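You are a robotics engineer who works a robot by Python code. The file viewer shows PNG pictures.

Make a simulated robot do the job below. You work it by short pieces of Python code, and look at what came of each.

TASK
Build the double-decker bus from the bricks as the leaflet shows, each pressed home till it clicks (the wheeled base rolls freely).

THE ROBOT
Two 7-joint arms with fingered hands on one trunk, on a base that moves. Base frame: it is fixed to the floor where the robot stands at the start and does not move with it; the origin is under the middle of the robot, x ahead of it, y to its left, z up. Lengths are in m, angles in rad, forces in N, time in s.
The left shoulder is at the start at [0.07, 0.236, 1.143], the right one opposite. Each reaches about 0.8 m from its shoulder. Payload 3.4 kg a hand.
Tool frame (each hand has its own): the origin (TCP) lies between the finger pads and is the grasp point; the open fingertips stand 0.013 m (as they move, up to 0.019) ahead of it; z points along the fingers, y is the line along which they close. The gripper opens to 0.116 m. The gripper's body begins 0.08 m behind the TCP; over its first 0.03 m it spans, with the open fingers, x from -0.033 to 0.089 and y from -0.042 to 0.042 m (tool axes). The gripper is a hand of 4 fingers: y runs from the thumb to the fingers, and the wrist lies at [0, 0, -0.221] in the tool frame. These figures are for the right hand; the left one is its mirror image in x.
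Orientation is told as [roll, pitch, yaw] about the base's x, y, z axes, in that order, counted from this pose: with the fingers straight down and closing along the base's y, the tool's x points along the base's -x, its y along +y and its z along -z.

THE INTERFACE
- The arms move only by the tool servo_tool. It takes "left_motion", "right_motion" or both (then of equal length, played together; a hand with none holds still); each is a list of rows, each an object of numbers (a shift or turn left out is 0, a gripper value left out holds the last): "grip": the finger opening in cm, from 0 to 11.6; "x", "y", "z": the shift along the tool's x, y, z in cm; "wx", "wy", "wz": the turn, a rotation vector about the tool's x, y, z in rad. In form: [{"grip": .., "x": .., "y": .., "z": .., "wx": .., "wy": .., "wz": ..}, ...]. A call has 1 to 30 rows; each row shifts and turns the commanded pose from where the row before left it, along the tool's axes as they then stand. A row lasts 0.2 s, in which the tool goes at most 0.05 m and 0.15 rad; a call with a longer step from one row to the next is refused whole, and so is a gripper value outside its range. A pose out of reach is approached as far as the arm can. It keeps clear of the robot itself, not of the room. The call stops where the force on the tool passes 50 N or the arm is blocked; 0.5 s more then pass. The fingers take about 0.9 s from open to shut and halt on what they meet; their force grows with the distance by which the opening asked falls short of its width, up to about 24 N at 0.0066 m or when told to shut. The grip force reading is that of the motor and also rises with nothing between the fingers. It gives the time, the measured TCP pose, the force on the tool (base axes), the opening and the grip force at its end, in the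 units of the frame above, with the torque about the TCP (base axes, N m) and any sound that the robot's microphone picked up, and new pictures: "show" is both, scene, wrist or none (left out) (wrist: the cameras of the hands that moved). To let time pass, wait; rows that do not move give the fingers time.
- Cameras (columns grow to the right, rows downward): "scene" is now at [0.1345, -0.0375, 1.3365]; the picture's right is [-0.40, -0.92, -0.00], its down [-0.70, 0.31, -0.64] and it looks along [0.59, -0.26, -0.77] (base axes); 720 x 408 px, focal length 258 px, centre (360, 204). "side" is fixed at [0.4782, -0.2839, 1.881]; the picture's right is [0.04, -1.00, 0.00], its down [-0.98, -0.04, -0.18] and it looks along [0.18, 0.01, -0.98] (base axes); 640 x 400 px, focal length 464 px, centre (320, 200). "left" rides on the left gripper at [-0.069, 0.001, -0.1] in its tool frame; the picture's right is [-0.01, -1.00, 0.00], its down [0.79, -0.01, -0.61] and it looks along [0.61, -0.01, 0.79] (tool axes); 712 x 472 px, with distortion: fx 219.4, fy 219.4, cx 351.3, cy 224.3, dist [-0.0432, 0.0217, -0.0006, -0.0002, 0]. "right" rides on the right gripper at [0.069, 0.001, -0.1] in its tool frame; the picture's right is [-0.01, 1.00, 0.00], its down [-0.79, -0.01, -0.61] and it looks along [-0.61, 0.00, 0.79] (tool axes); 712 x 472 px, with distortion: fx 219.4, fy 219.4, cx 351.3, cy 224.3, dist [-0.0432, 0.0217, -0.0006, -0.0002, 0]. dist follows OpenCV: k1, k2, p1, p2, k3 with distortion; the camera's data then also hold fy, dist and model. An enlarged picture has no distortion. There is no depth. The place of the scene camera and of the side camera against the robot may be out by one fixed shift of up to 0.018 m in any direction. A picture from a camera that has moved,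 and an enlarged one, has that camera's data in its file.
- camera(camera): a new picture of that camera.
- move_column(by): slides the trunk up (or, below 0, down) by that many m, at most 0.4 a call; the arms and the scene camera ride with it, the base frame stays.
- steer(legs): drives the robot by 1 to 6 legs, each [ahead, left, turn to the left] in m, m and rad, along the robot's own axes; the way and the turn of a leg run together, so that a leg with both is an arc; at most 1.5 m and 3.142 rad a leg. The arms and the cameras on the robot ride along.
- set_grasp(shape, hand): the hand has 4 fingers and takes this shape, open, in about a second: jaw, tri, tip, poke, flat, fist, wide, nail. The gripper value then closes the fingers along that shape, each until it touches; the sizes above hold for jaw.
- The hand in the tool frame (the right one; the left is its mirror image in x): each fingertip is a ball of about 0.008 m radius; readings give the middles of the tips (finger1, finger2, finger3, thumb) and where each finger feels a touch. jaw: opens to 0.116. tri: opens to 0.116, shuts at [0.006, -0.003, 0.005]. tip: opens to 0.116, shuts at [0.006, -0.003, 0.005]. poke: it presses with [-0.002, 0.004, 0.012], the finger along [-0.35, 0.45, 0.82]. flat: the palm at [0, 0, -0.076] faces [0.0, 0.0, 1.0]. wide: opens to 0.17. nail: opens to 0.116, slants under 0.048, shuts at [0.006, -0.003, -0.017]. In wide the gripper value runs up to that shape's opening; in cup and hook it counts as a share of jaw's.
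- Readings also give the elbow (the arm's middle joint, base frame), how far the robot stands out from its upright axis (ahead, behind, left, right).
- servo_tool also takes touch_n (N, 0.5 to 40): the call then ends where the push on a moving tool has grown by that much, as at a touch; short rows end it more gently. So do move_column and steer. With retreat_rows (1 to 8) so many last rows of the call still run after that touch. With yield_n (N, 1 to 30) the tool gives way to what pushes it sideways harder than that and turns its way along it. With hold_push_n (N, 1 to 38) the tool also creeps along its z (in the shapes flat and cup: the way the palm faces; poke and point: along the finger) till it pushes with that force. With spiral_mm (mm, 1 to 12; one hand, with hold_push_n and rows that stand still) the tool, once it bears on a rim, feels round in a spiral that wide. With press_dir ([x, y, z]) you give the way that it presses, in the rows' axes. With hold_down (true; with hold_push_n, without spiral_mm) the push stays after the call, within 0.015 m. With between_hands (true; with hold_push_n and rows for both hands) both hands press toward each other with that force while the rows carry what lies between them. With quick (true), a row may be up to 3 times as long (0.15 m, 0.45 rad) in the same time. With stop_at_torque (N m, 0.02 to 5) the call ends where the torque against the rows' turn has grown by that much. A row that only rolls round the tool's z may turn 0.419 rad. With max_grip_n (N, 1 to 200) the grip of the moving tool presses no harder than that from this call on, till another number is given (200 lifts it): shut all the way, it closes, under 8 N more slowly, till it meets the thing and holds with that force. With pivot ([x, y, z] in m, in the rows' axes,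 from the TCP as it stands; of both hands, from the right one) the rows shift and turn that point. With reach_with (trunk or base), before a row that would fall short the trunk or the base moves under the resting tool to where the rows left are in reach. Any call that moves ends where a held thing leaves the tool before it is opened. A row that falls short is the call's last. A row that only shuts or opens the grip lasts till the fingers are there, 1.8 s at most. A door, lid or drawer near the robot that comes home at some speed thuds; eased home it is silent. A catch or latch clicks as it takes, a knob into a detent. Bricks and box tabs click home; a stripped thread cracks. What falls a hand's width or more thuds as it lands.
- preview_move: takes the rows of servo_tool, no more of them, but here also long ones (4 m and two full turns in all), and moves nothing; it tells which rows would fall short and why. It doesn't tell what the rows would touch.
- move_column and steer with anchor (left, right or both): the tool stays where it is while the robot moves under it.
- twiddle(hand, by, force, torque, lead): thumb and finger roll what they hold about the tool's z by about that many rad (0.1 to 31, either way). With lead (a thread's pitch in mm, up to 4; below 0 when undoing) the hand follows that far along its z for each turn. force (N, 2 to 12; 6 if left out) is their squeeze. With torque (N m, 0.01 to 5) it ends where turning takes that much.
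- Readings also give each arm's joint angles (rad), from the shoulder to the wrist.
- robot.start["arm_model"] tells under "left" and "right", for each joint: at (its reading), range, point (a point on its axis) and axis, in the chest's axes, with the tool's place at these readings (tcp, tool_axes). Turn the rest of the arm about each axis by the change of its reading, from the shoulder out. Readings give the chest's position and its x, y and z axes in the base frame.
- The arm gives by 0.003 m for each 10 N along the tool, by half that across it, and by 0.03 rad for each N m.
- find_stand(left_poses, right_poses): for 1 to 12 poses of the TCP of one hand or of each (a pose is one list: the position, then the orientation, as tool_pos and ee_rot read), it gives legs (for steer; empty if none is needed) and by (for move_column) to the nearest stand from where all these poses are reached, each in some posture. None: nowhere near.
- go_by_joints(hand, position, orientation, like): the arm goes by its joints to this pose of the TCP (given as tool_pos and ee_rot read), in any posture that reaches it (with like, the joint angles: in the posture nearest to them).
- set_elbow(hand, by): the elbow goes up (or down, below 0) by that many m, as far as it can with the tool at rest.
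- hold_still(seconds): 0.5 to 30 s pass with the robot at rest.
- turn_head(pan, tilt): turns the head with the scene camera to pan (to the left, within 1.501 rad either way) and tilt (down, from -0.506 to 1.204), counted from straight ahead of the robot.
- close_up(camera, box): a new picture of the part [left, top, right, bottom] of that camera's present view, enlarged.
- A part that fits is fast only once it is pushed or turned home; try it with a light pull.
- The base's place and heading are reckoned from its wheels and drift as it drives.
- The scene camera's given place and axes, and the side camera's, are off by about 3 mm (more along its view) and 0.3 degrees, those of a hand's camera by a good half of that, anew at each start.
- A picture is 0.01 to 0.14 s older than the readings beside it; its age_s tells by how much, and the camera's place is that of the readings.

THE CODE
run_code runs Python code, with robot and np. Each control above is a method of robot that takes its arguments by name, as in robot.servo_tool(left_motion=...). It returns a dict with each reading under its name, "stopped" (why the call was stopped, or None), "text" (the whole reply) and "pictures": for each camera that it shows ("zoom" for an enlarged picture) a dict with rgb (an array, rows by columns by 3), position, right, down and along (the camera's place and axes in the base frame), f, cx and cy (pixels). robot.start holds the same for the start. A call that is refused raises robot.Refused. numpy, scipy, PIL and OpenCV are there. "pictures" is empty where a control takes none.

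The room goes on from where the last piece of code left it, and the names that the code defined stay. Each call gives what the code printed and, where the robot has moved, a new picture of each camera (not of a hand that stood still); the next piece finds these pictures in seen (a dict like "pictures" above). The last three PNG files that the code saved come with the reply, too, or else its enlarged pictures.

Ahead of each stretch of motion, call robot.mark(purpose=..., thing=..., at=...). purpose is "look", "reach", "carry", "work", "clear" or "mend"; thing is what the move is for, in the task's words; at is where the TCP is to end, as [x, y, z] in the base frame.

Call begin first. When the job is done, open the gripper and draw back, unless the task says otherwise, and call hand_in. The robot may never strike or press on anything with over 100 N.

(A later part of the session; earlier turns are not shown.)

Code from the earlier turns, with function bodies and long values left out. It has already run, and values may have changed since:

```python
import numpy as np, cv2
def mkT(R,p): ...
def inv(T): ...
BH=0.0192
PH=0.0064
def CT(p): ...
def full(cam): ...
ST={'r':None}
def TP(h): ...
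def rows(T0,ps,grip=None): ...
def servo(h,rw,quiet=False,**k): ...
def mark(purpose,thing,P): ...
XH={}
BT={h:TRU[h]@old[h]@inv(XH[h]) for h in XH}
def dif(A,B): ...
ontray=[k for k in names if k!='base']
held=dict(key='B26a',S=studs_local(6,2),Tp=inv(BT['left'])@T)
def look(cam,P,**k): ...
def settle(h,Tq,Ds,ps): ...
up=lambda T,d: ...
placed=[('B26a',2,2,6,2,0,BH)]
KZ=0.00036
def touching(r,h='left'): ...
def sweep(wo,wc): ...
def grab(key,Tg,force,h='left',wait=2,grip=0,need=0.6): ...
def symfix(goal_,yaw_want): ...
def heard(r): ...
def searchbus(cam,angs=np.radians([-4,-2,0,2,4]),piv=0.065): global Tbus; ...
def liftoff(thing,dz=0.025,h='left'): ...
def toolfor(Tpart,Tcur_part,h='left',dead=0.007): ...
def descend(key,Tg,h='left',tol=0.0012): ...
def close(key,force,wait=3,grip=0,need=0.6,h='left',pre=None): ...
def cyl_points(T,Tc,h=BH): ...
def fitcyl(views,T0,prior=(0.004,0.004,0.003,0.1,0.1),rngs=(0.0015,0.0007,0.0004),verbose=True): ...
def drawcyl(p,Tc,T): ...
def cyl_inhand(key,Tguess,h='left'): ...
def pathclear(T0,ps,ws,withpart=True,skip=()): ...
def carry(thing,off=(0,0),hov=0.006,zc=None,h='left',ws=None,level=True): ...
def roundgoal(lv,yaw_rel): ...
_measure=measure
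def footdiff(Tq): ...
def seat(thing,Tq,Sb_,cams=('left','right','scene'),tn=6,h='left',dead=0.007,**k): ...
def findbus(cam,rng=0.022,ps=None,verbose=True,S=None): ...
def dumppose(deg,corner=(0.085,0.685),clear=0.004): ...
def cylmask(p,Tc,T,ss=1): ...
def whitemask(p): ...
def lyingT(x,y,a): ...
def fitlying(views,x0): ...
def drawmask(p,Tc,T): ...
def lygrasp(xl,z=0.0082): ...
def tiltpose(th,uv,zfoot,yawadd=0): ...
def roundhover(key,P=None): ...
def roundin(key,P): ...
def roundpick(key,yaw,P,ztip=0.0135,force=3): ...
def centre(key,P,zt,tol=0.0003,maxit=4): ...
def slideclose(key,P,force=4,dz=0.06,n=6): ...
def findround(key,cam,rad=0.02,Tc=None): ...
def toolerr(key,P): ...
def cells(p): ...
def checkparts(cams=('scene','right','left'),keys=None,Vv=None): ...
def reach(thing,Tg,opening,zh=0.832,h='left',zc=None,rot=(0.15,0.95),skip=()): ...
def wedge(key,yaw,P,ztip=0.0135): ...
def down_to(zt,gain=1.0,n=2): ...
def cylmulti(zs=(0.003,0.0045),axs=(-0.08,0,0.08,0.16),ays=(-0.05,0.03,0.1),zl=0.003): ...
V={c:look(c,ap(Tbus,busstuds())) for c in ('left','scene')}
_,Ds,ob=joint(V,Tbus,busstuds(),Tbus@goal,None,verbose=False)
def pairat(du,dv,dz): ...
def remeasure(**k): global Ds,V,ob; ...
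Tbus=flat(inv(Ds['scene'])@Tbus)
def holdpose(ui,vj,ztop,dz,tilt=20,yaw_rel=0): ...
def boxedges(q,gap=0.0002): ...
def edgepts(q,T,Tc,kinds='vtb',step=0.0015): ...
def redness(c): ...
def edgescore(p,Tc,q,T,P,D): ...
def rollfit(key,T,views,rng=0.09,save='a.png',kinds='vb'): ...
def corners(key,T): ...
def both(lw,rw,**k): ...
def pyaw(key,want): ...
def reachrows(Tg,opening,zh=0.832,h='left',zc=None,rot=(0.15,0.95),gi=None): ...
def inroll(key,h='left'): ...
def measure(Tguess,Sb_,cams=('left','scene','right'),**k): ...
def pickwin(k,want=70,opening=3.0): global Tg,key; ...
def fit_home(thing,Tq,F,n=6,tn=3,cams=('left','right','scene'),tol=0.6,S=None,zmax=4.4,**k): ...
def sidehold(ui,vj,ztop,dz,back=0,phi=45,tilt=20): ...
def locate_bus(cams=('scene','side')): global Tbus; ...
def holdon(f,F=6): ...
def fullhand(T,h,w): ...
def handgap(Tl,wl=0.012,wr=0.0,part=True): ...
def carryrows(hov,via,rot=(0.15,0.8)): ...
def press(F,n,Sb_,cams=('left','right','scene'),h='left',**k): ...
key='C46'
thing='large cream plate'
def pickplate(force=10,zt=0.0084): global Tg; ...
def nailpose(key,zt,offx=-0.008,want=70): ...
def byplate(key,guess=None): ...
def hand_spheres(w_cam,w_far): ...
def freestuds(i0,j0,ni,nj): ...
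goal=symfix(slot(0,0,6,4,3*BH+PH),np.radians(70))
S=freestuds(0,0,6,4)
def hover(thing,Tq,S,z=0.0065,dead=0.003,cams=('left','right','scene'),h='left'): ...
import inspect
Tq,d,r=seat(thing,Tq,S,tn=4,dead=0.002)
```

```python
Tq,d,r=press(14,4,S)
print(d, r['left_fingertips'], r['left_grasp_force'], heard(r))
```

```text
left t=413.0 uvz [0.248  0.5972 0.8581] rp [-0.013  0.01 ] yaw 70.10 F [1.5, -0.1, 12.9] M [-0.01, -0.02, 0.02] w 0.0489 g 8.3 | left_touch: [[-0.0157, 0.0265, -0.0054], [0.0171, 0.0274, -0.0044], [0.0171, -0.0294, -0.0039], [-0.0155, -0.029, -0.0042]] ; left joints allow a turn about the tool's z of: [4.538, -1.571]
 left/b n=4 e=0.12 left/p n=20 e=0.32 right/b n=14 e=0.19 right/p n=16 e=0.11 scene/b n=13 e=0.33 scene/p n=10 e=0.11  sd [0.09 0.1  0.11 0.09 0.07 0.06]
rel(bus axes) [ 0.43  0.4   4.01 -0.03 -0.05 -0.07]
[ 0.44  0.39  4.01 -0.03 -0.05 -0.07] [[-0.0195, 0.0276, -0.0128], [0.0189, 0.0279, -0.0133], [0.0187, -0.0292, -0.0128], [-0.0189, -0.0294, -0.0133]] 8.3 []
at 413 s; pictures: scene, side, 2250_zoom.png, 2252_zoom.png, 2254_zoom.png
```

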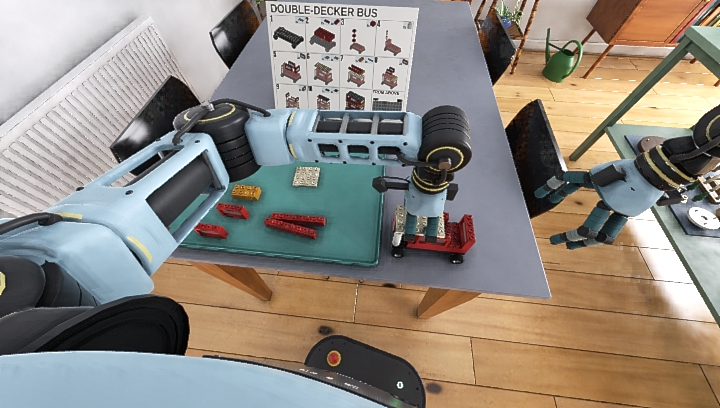

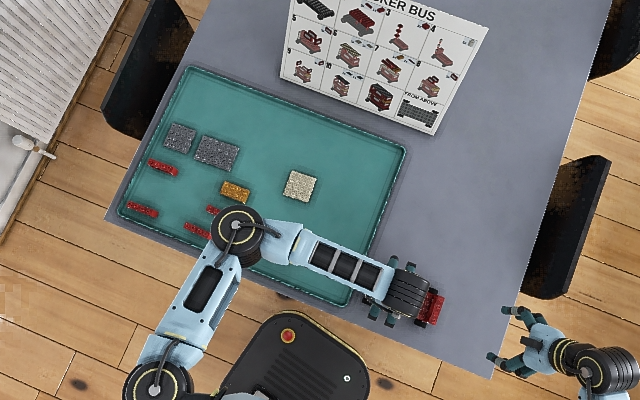

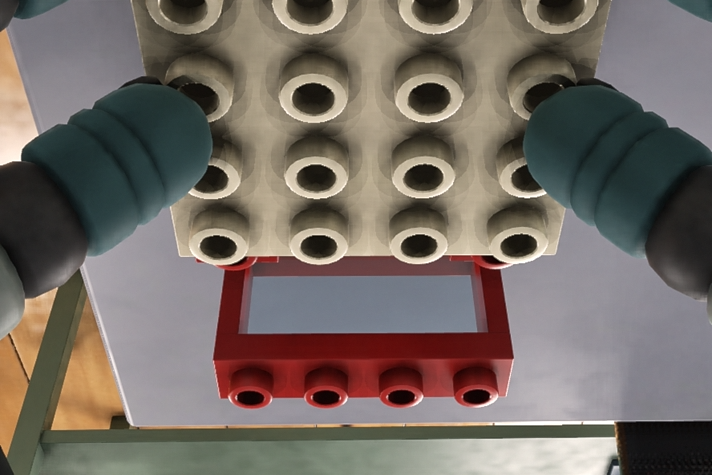

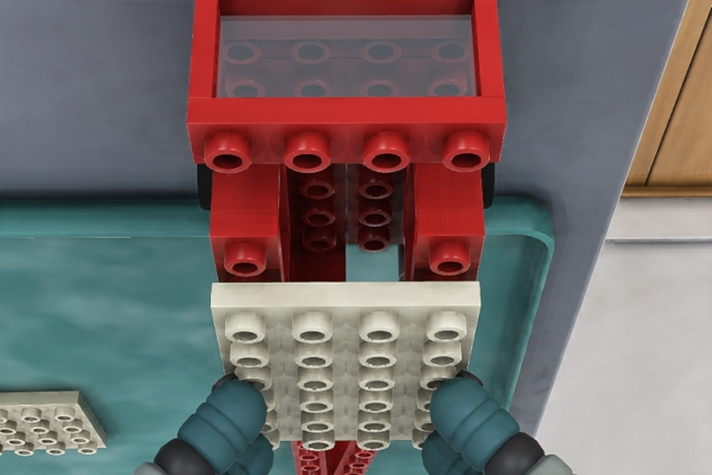

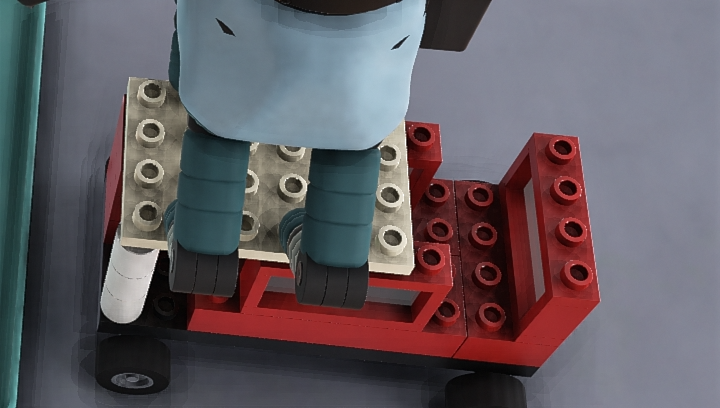

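```python
Tq,d,r=press(38,8,S)
print(d, r['left_fingertips'], r['left_grasp_force'], heard(r))
```

```text
left t=414.8 uvz [0.2503 0.5988 0.8574] rp [-0.02   0.012] yaw 70.10 F [0.9, 0.9, 36.9] M [0.08, -0.11, 0.01] w 0.0475 g 8.3 | left_touch: [[-0.0163, 0.0269, -0.0061], [0.0173, 0.0279, -0.0053], [0.0175, -0.0289, -0.0051], [-0.0161, -0.0298, -0.0044]] ; left joints allow a turn about the tool's z of: [4.538, -1.571]
 left/b n=4 e=0.15 left/p n=20 e=0.34 right/b n=14 e=0.20 right/p n=16 e=0.06 scene/b n=13 e=0.34 scene/p n=9 e=0.10  sd [0.09 0.1  0.11 0.09 0.07 0.06]
rel(bus axes) [ 0.37  0.38  3.87  0.   -0.14 -0.07]
[ 0.4   0.38  3.87  0.   -0.14 -0.07] [[-0.0194, 0.0276, -0.0143], [0.0189, 0.0277, -0.014], [0.0187, -0.0292, -0.0128], [-0.0189, -0.0294, -0.0133]] 8.3 []
at 415 s; pictures: scene, side, 2259_zoom.png, 2261_zoom.png, 2263_zoom.png
```

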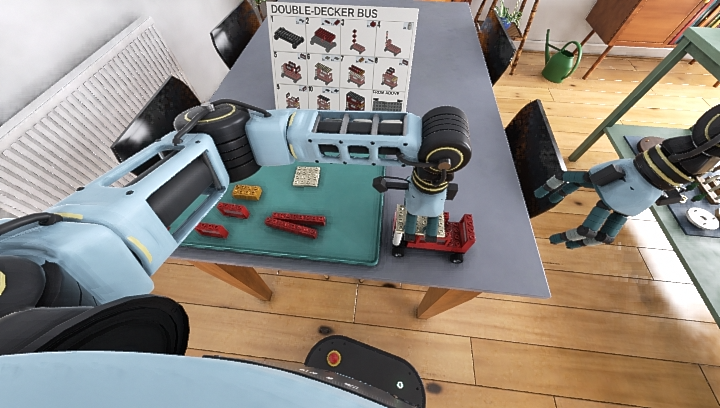

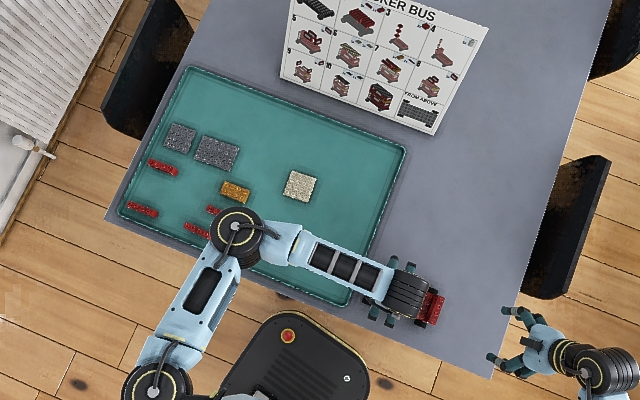

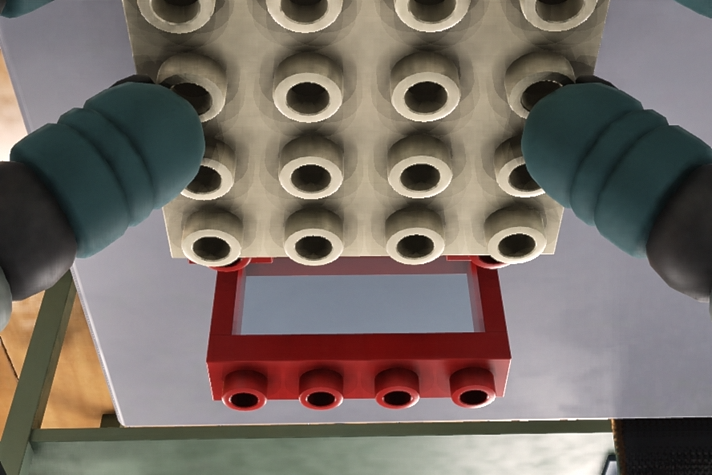

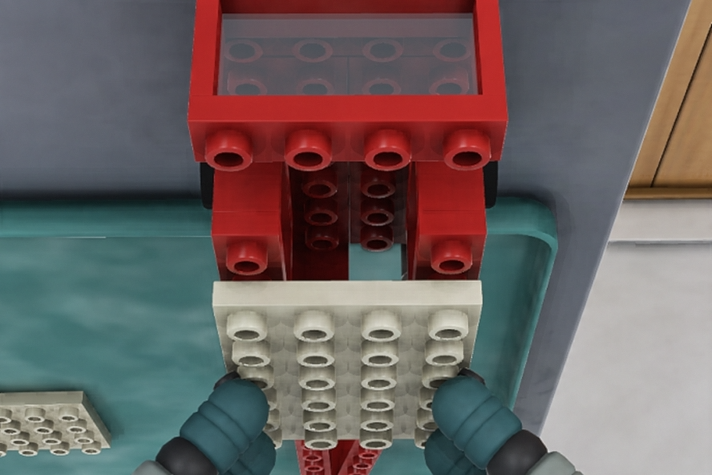

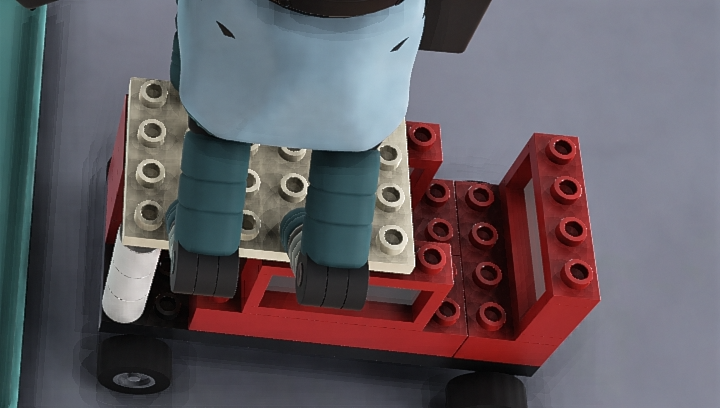

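```python
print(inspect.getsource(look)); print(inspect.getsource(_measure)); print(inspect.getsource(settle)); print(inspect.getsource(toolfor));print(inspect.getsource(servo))
a=robot.close_up(camera='scene',box=[385,215,425,255])
b=robot.close_up(camera='scene',box=[425,215,465,255])
print(placed)
```

```text
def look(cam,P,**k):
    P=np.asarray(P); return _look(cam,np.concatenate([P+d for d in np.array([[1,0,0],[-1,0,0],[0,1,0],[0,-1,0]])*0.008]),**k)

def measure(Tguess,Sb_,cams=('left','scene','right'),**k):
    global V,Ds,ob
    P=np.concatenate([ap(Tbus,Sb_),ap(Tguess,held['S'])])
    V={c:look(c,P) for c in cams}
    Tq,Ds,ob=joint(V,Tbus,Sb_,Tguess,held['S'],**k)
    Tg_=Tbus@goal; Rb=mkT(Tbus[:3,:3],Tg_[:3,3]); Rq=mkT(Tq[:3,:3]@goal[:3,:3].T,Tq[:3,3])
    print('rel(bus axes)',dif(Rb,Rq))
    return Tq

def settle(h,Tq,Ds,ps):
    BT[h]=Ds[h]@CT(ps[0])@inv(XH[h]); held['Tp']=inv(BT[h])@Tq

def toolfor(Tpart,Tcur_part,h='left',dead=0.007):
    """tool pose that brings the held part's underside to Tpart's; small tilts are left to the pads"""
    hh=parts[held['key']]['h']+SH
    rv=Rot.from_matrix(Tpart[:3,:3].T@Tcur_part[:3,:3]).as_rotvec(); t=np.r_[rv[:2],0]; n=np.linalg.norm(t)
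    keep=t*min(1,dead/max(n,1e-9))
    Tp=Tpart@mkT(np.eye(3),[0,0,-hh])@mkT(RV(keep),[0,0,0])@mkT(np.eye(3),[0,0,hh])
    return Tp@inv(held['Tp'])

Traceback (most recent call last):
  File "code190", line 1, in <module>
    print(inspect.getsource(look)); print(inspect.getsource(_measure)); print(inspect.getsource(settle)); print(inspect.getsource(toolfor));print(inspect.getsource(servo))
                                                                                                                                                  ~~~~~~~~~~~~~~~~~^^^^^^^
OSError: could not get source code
at 415 s; pictures: none, as the robot has not moved
```

```python
a=robot.close_up(camera='scene',box=[385,215,425,255])
b=robot.close_up(camera='scene',box=[425,215,465,255])
c=robot.close_up(camera='right',box=[300,180,420,260])
print(placed); print(ob.keys() if hasattr(ob,'keys') else type(ob))
```

```text
[('B26a', 2, 2, 6, 2, 0, 0.0192), ('B26b', 2, 0, 6, 2, 0, 0.0192), ('B24', 8, 0, 2, 4, 0, 0.0192), ('Q1', 0, 2, 2, 2, 0, 0.0192), ('Q2', 0, 2, 2, 2, 0.0192, 0.0384), ('Q3', 0, 2, 2, 2, 0.0384, 0.0576), ('O1', 0, 0, 1, 1, 0, 0.0192), ('O2', 0, 0, 1, 1, 0.0192, 0.0384), ('O3', 0, 0, 1, 1, 0.0384, 0.0576), ('W6', 3, 3, 4, 1, 0.0192, 0.0576), ('W5', 3, 0, 4, 1, 0.0192, 0.0576), ('W7', 9, 0, 1, 4, 0.0192, 0.0576)]
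<class 'list'>
at 415 s; pictures: 2265_zoom.png, 2266_zoom.png, 2267_zoom.png
```

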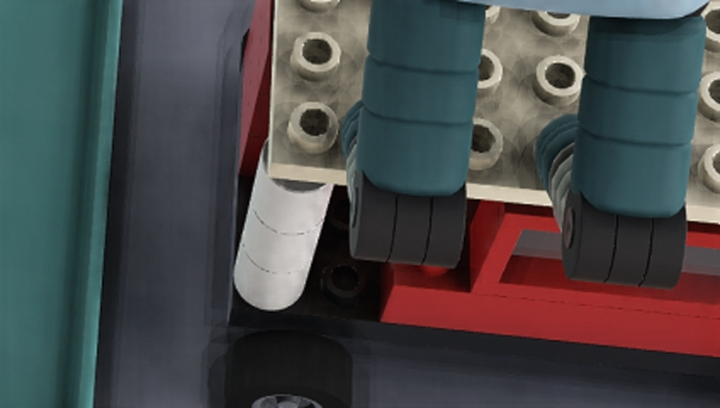

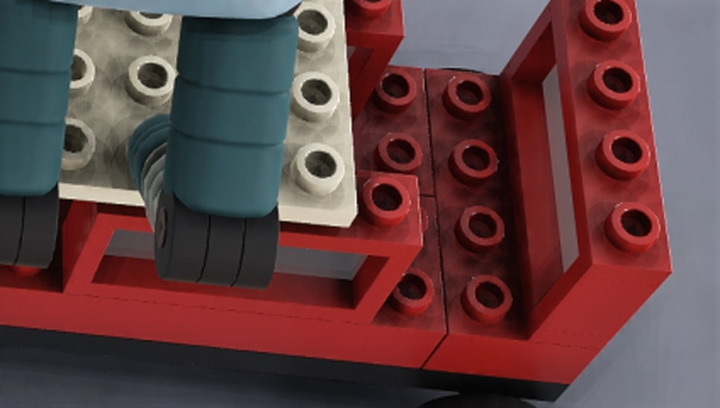

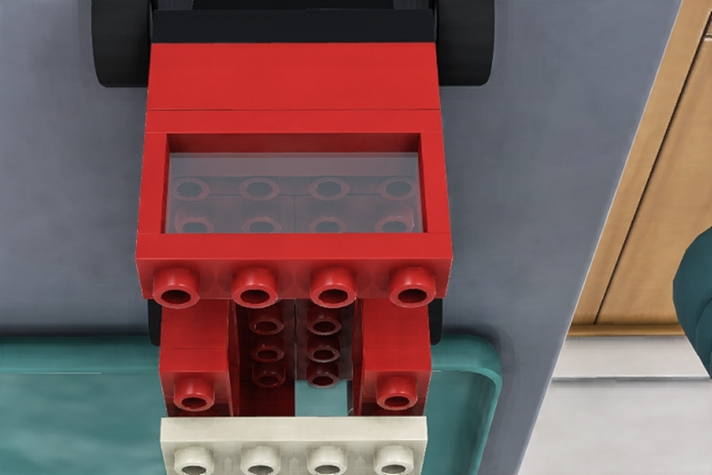

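```python
dz=KZ*36.9*100
Rb=Tbus[:3,:3]; sh=BT['left'][:3,:3].T@(Rb@np.array([-0.00037,-0.00038,0.0014]))*100
mark('work',thing,(Tbus@goal@inv(held['Tp']))[:3,3])
r=servo('left',[dict(z=-dz*0.6),dict(z=-dz*0.4),dict(x=sh[0],y=sh[1],z=sh[2])])
Tq=measure(up(Tbus@goal,0.005),S,cams=('left','right','scene'))
```

```text
left t=415.8 uvz [0.2476 0.5988 0.8575] rp [-0.011  0.008] yaw 70.10 F [1.4, -0.2, 3.6] M [0.04, 0.0, -0.04] w 0.0484 g 8.2 | left_touch: [[-0.0167, 0.0279, -0.0048], [0.0178, 0.0281, -0.0049], [0.0162, -0.0286, -0.0041], [-0.0159, -0.0297, -0.0049]] ; left joints allow a turn about the tool's z of: [4.538, -1.571]
 left/b n=4 e=0.15 left/p n=20 e=0.33 right/b n=14 e=0.24 right/p n=16 e=0.08 scene/b n=13 e=0.31 scene/p n=10 e=0.09  sd [0.09 0.1  0.1  0.09 0.07 0.06]
rel(bus axes) [ 0.45  0.42  3.88 -0.09 -0.15 -0.07]
at 416 s; pictures: scene, side, 2271_zoom.png, 2273_zoom.png, 2275_zoom.png
```

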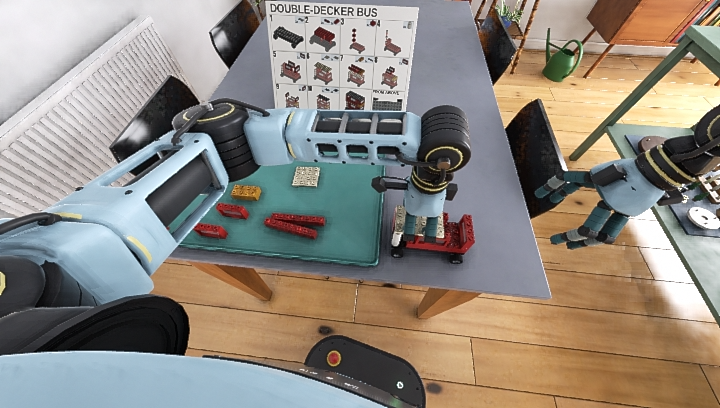

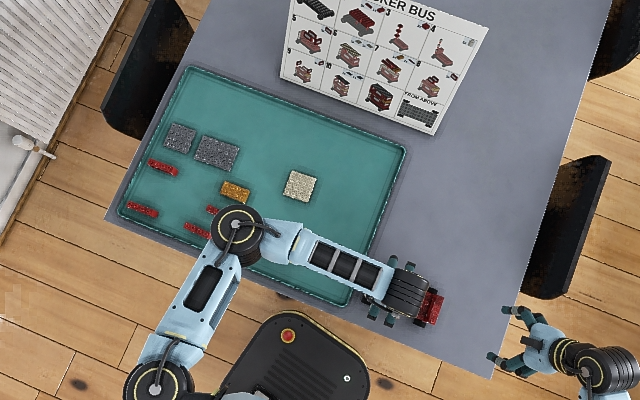

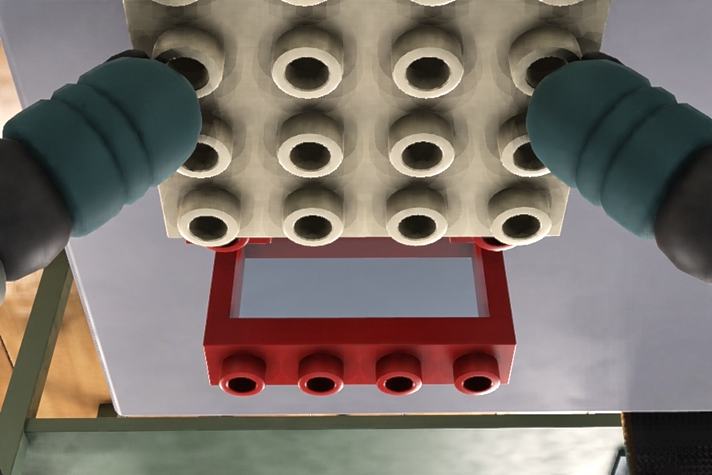

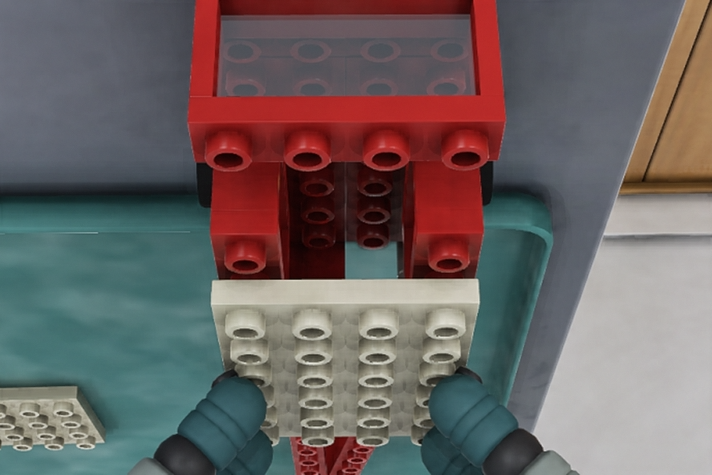

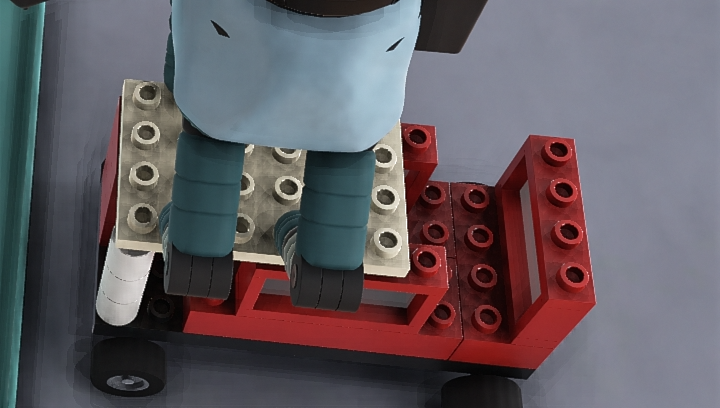

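```python
r=servo('left',[dict(z=-0.3)])
Tq=measure(up(Tbus@goal,0.0055),S,cams=('left','right','scene'))
```

```text
left t=416.6 uvz [0.2472 0.5976 0.8603] rp [-0.011  0.008] yaw 70.10 F [1.0, 0.0, 0.2] M [-0.04, 0.01, 0.01] w 0.0488 g 7.3 | left_touch: [[-0.0146, 0.0286, -0.0036], [0.0168, 0.0279, -0.0038], [0.0166, -0.0291, -0.0031], [-0.0152, -0.0296, -0.0038]] ; left joints allow a turn about the tool's z of: [4.538, -1.571]
 left/b n=4 e=0.16 left/p n=20 e=0.27 right/b n=14 e=0.19 right/p n=16 e=0.10 scene/b n=13 e=0.31 scene/p n=10 e=0.12  sd [0.09 0.1  0.11 0.09 0.07 0.06]
rel(bus axes) [ 0.85 -0.53  5.77  0.13 -0.26 -0.06]
at 417 s; pictures: scene, side, 2280_zoom.png, 2282_zoom.png, 2284_zoom.png
```

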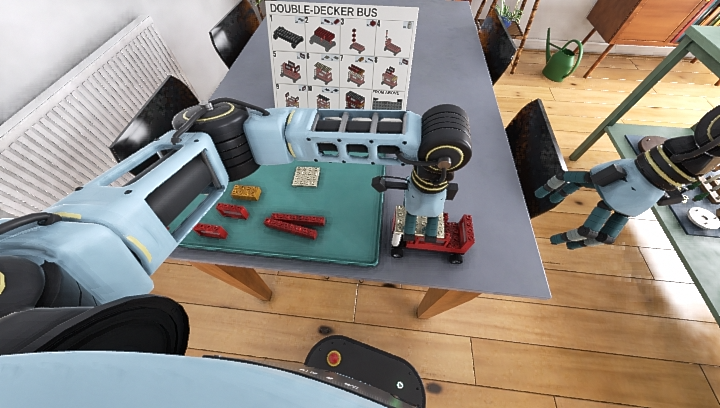

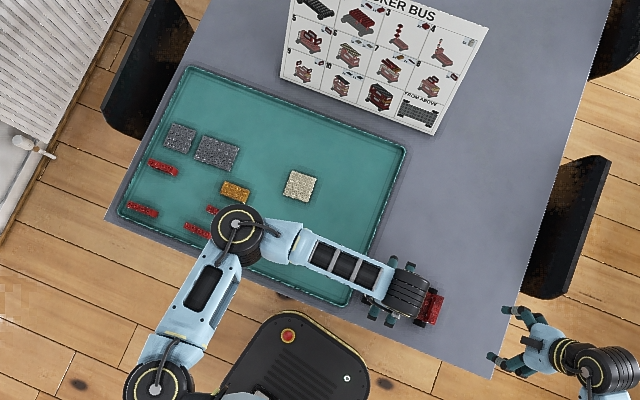

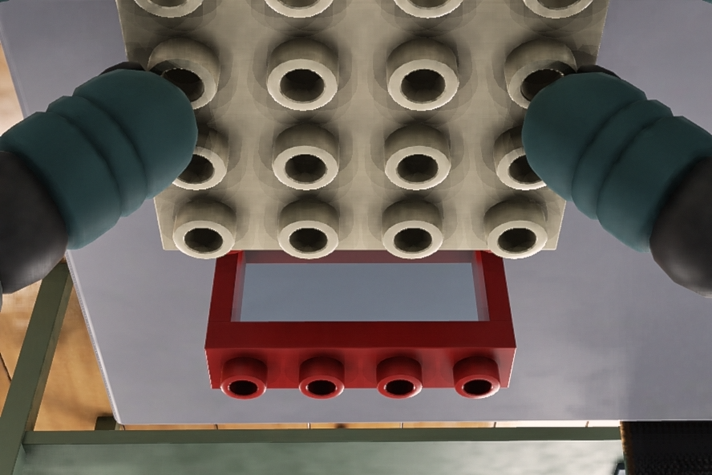

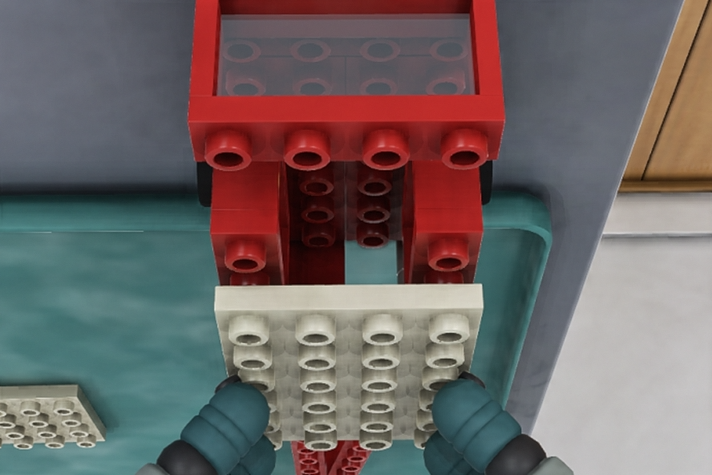

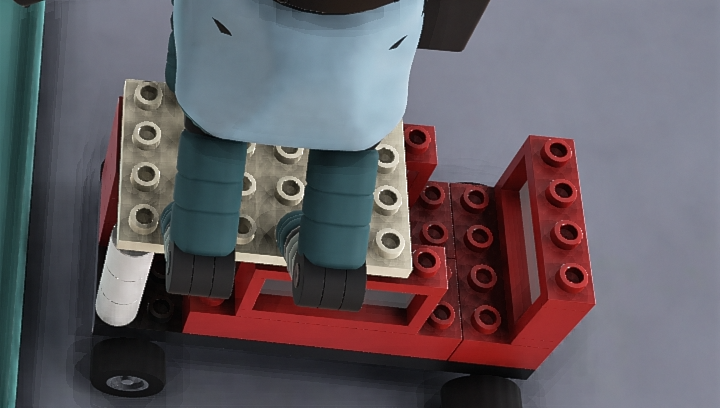

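```python
g0=goal.copy(); goal=mkT(np.eye(3),[-0.0001,-0.0001,0])@g0
Tq,d,r=seat(thing,Tq,S,tn=4,dead=0.002)
goal=g0; print(footdiff(Tq))
```

```text
touch [-0.1, -0.3, 0.7] [0.02, 0.03, 0.03] []
 left/b n=4 e=0.13 left/p n=20 e=0.34 right/b n=14 e=0.20 right/p n=16 e=0.08 scene/b n=13 e=0.31 scene/p n=10 e=0.13  sd [0.09 0.1  0.11 0.09 0.07 0.06]
rel(bus axes) [-0.64  0.87  4.3  -0.34 -0.01  0.48]
[-0.74  0.7   4.3  -0.34 -0.01  0.48]
at 418 s; pictures: scene, side, 2289_zoom.png, 2291_zoom.png, 2293_zoom.png
```

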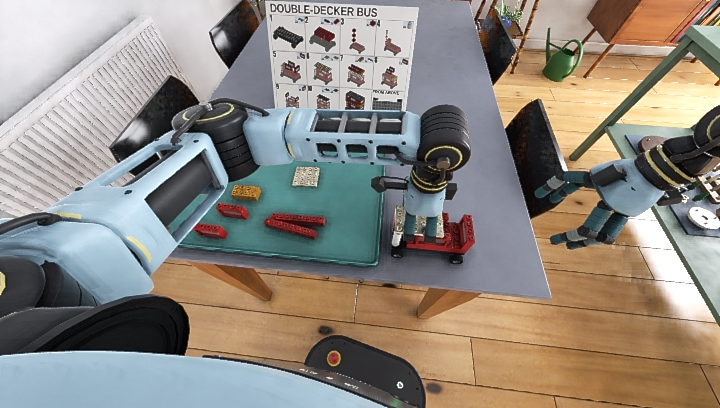

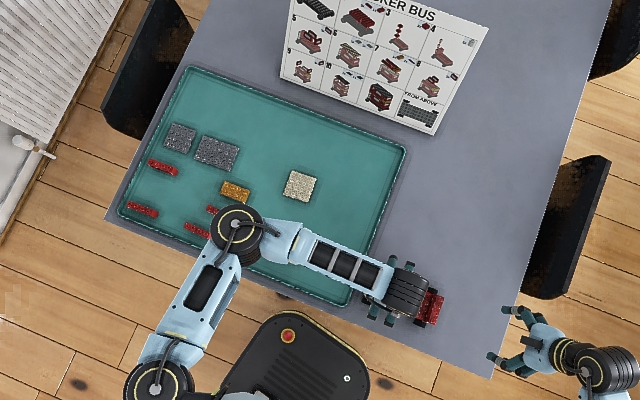

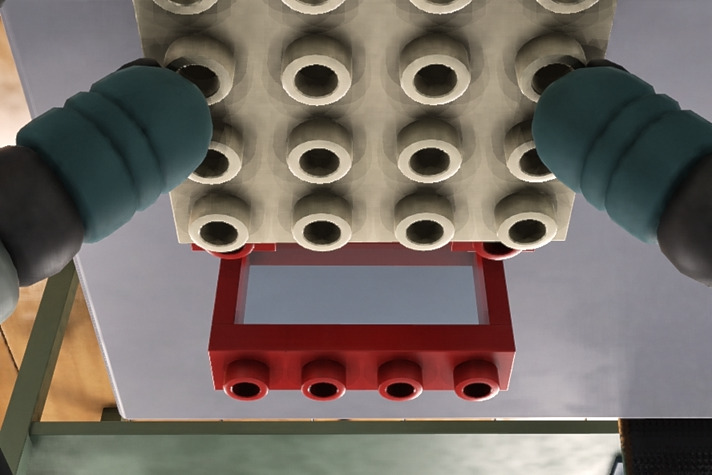

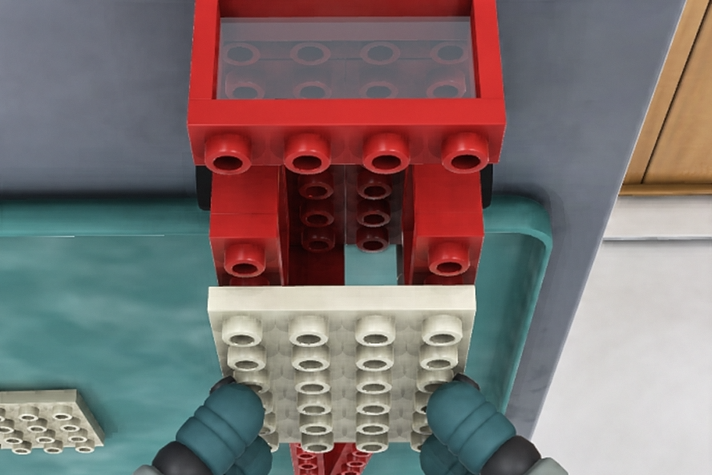

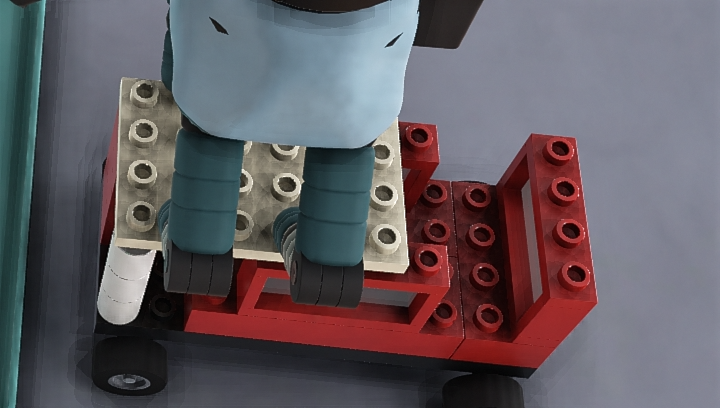

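```python
print(ST['r']['left_tool_pos'] if 'left_tool_pos' in ST['r'] else list(ST['r'].keys()))
g0=goal.copy(); goal=mkT(np.eye(3),[0,-0.0002,0])@g0
settle('left',Tq,Ds,V['left']); Tseat=toolfor(Tbus@goal,Tq,dead=0.002); goal=g0
r=servo('left',rows(BT['left'],[up(Tseat,0.0056),up(Tseat,0.0048)]))
Tq=measure(up(Tbus@goal,0.005),S,cams=('left','right','scene'))
```

```text
[0.4805, -0.4364, 0.8597]
left t=419.0 uvz [0.247  0.598  0.8592] rp [-0.017  0.004] yaw 69.99 F [-0.4, 0.0, 0.4] M [-0.04, -0.01, -0.01] w 0.0489 g 7.9 | left_touch: [[-0.0148, 0.0273, -0.0048], [0.0174, 0.0278, -0.0036], [0.0165, -0.0293, -0.0042], [-0.015, -0.0292, -0.0041]] ; left joints allow a turn about the tool's z of: [4.538, -1.571]
 left/b n=4 e=0.16 left/p n=20 e=0.35 right/b n=14 e=0.21 right/p n=16 e=0.08 scene/b n=13 e=0.34 scene/p n=9 e=0.12  sd [0.09 0.1  0.11 0.09 0.07 0.06]
rel(bus axes) [-0.37  0.04  4.42  0.05  0.15 -0.18]
at 419 s; pictures: scene, side, 2298_zoom.png, 2300_zoom.png, 2302_zoom.png
```

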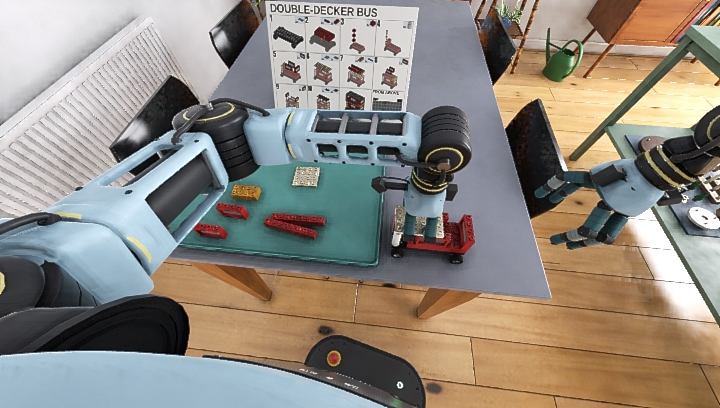

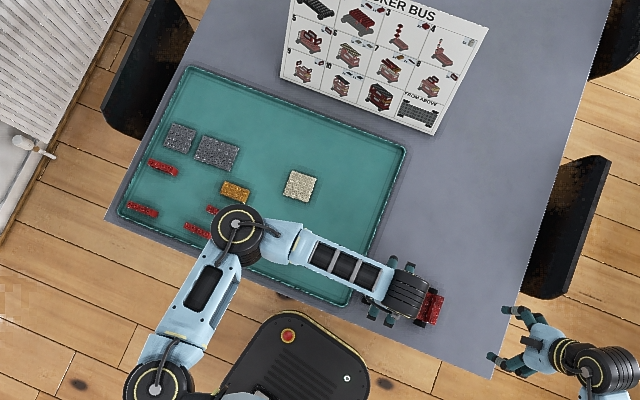

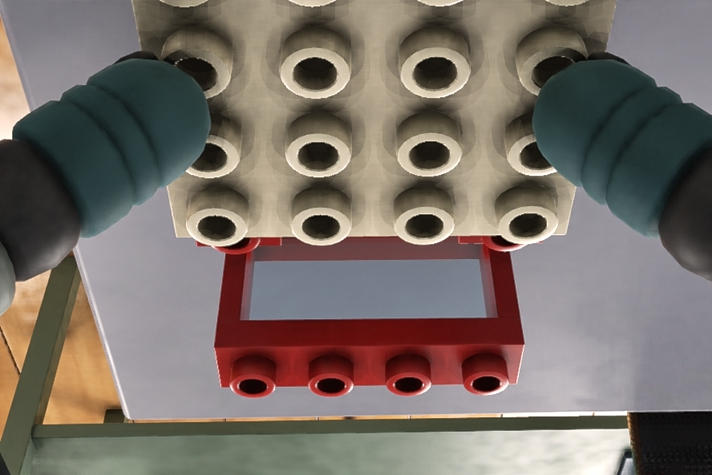

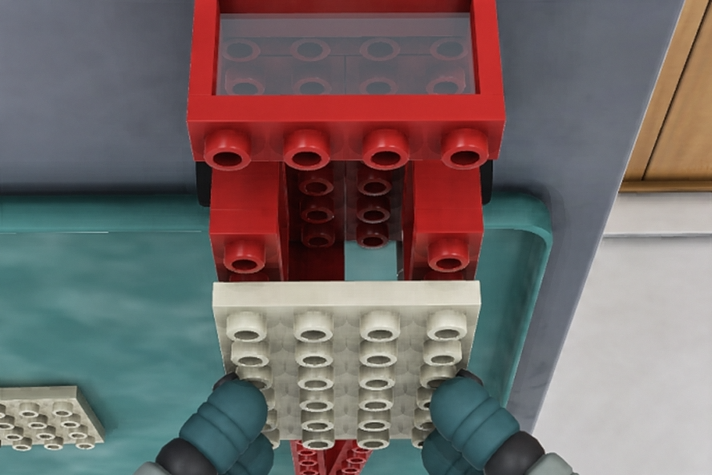

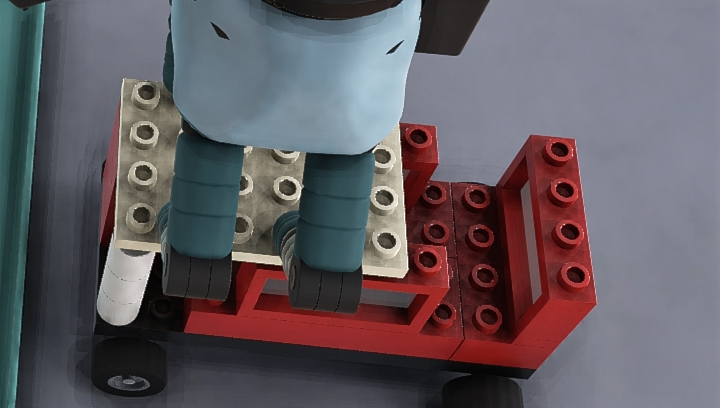

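```python
sh=BT['left'][:3,:3].T@(Tbus[:3,:3]@np.array([0.00025,-0.0001,-0.0006]))*100
pd=(BT['left'][:3,:3].T@[0,0,-1.]).tolist()
r=servo('left',[dict(x=sh[0],y=sh[1],z=sh[2]),{},{},{}],hold_push_n=12,press_dir=pd)
Tq=measure(up(Tbus@goal,0.0035),S,cams=('left','right','scene'))
```

```text
left t=420.0 uvz [0.2475 0.5965 0.857 ] rp [-0.02   0.009] yaw 70.04 F [0.0, -0.8, 13.0] M [-0.03, -0.05, 0.03] w 0.0489 g 7.5 | left_touch: [[-0.0148, 0.0271, -0.0046], [0.0169, 0.0266, -0.0052], [0.0184, -0.0301, -0.0046], [-0.0156, -0.0298, -0.004]] ; left joints allow a turn about the tool's z of: [4.538, -1.571]
 left/b n=4 e=0.15 left/p n=20 e=0.38 right/b n=14 e=0.30 right/p n=16 e=0.09 scene/b n=13 e=0.30 scene/p n=9 e=0.13  sd [0.09 0.09 0.11 0.09 0.07 0.06]
rel(bus axes) [-0.17 -0.01  3.1  -0.1  -0.21 -0.14]
at 420 s; pictures: scene, side, 2307_zoom.png, 2309_zoom.png, 2311_zoom.png
```

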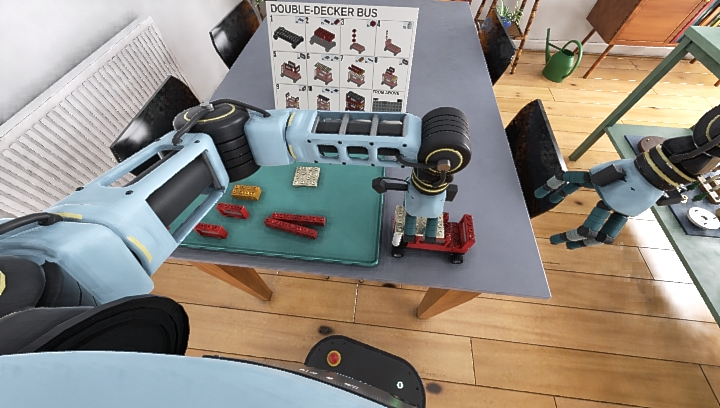

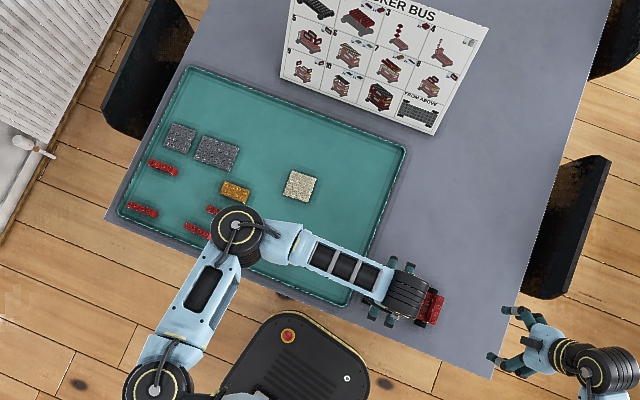

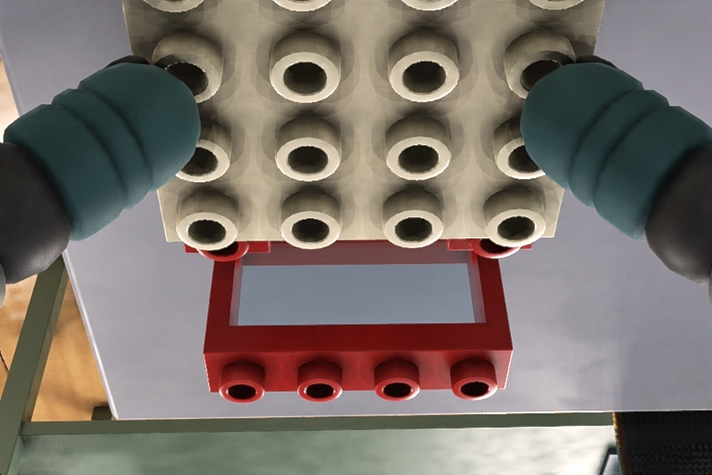

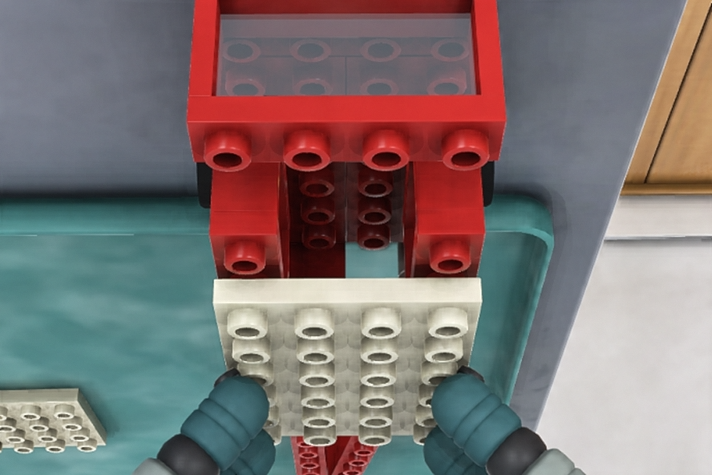

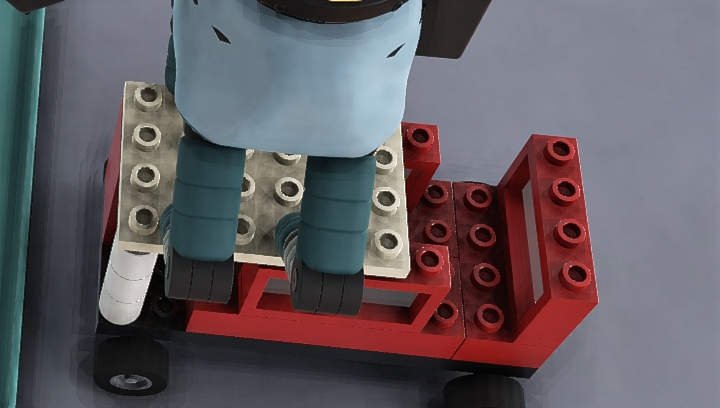

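```python
Tq,d,r=press(38,8,S)
print(d, r['left_fingertips'], r['left_grasp_force'], heard(r))
```

```text
left t=421.9 uvz [0.2483 0.5971 0.8535] rp [-0.024  0.013] yaw 69.93 F [-0.1, -0.6, 36.6] M [-0.04, -0.07, 0.05] w 0.0477 g 8.7 | left_touch: [[-0.017, 0.0268, -0.0064], [0.0181, 0.0273, -0.0067], [0.018, -0.0287, -0.0049], [-0.0158, -0.0285, -0.0048]] ; left joints allow a turn about the tool's z of: [4.538, -1.571] ; heard: click
 left/b n=6 e=0.38 left/p n=20 e=0.33 right/b n=14 e=0.24 right/p n=16 e=0.09 scene/b n=13 e=0.29 scene/p n=9 e=0.17  sd [0.08 0.08 0.09 0.09 0.07 0.05]
rel(bus axes) [-0.1   0.02 -0.1  -0.02 -0.18 -0.13]
[-0.06  0.02 -0.1  -0.02 -0.18 -0.13] [[-0.0189, 0.028, -0.0139], [0.0188, 0.0283, -0.0135], [0.0187, -0.0292, -0.0128], [-0.0189, -0.0294, -0.0133]] 8.7 ['heard: click']
at 422 s; pictures: scene, left, side, 2316_zoom.png, 2318_zoom.png, 2320_zoom.png
```

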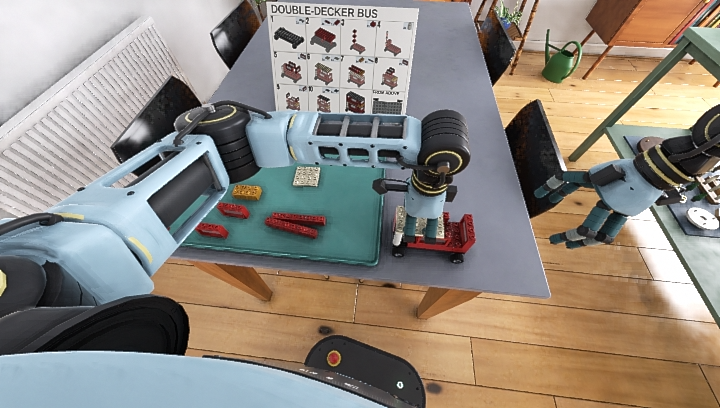

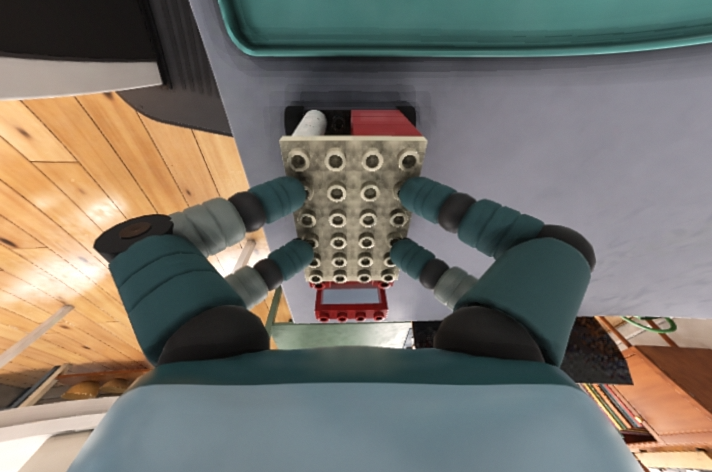

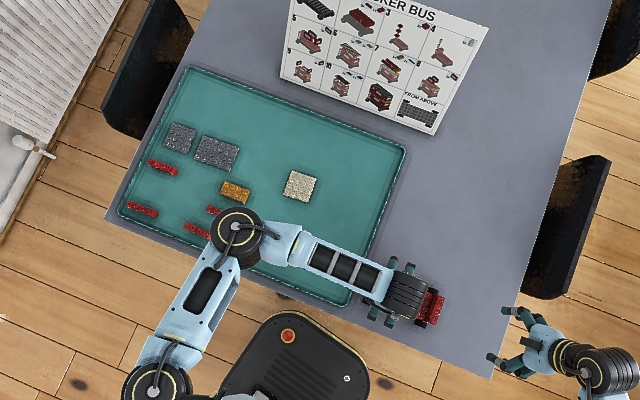

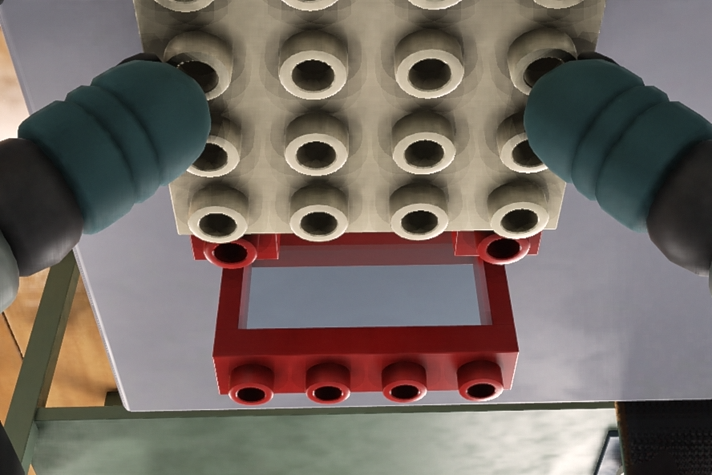

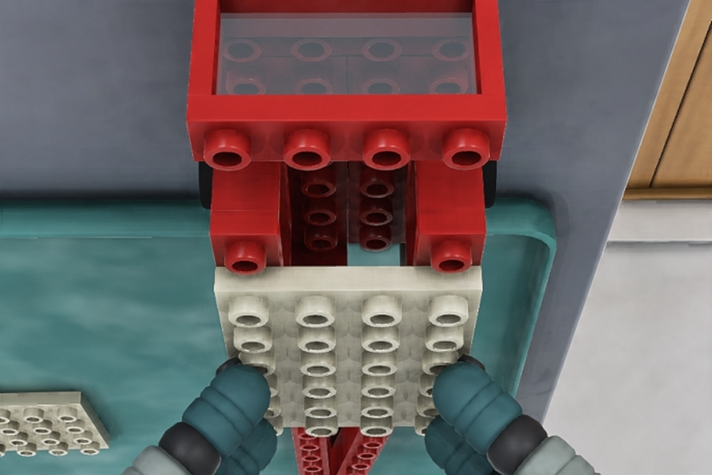

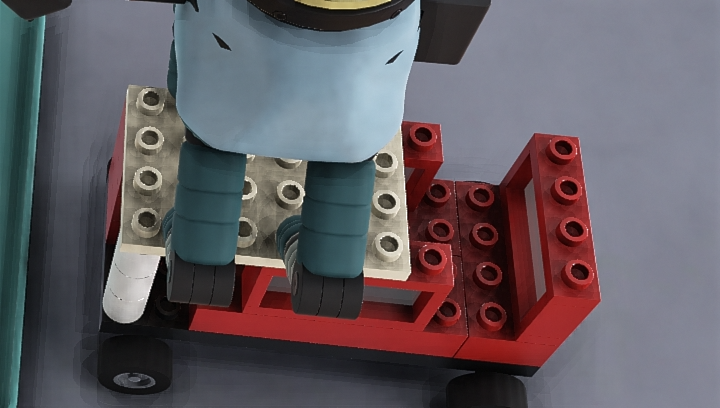

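```python
def release_nail(thing,F,add,opening=5.2):
    d=(KZ*F+0.0022*min(1,F/35))*100
    mark('clear',thing,TP('left')[:3,3]+[0,0,0.04])
    r=servo('left',[dict(z=-d*0.6),dict(z=-d*0.4),dict(grip=opening,z=-0.1),dict(z=-0.3)]); print(r['left_fingertips'])
    placed.append(add); ontray.remove(add[0])
    p0=full('left'); BT['left']=CT(p0)@inv(XH['left'])
    ok=(not touching(r,'left')) and r['left_grasp_force']<1.5 and abs(r['left_ft_force'][2])<2.5
    print('free' if ok else 'NOT FREE'); return ok
release_nail(thing,36.6,('C46',0,0,6,4,3*BH,3*BH+PH))
```

```text
left t=423.3 uvz [0.2463 0.5952 0.8579] rp [-0.014  0.005] yaw 70.04 F [-0.4, -0.3, 0.2] M [0.01, 0.0, 0.01] w 0.0523 g 0.0 | left joints allow a turn about the tool's z of: [4.538, -1.571]
[[-0.0191, 0.0312, -0.011], [0.0193, 0.0311, -0.0104], [0.0183, -0.0318, -0.0108], [-0.02, -0.0312, -0.0107]]
free
at 423 s; pictures: scene, left, side
```

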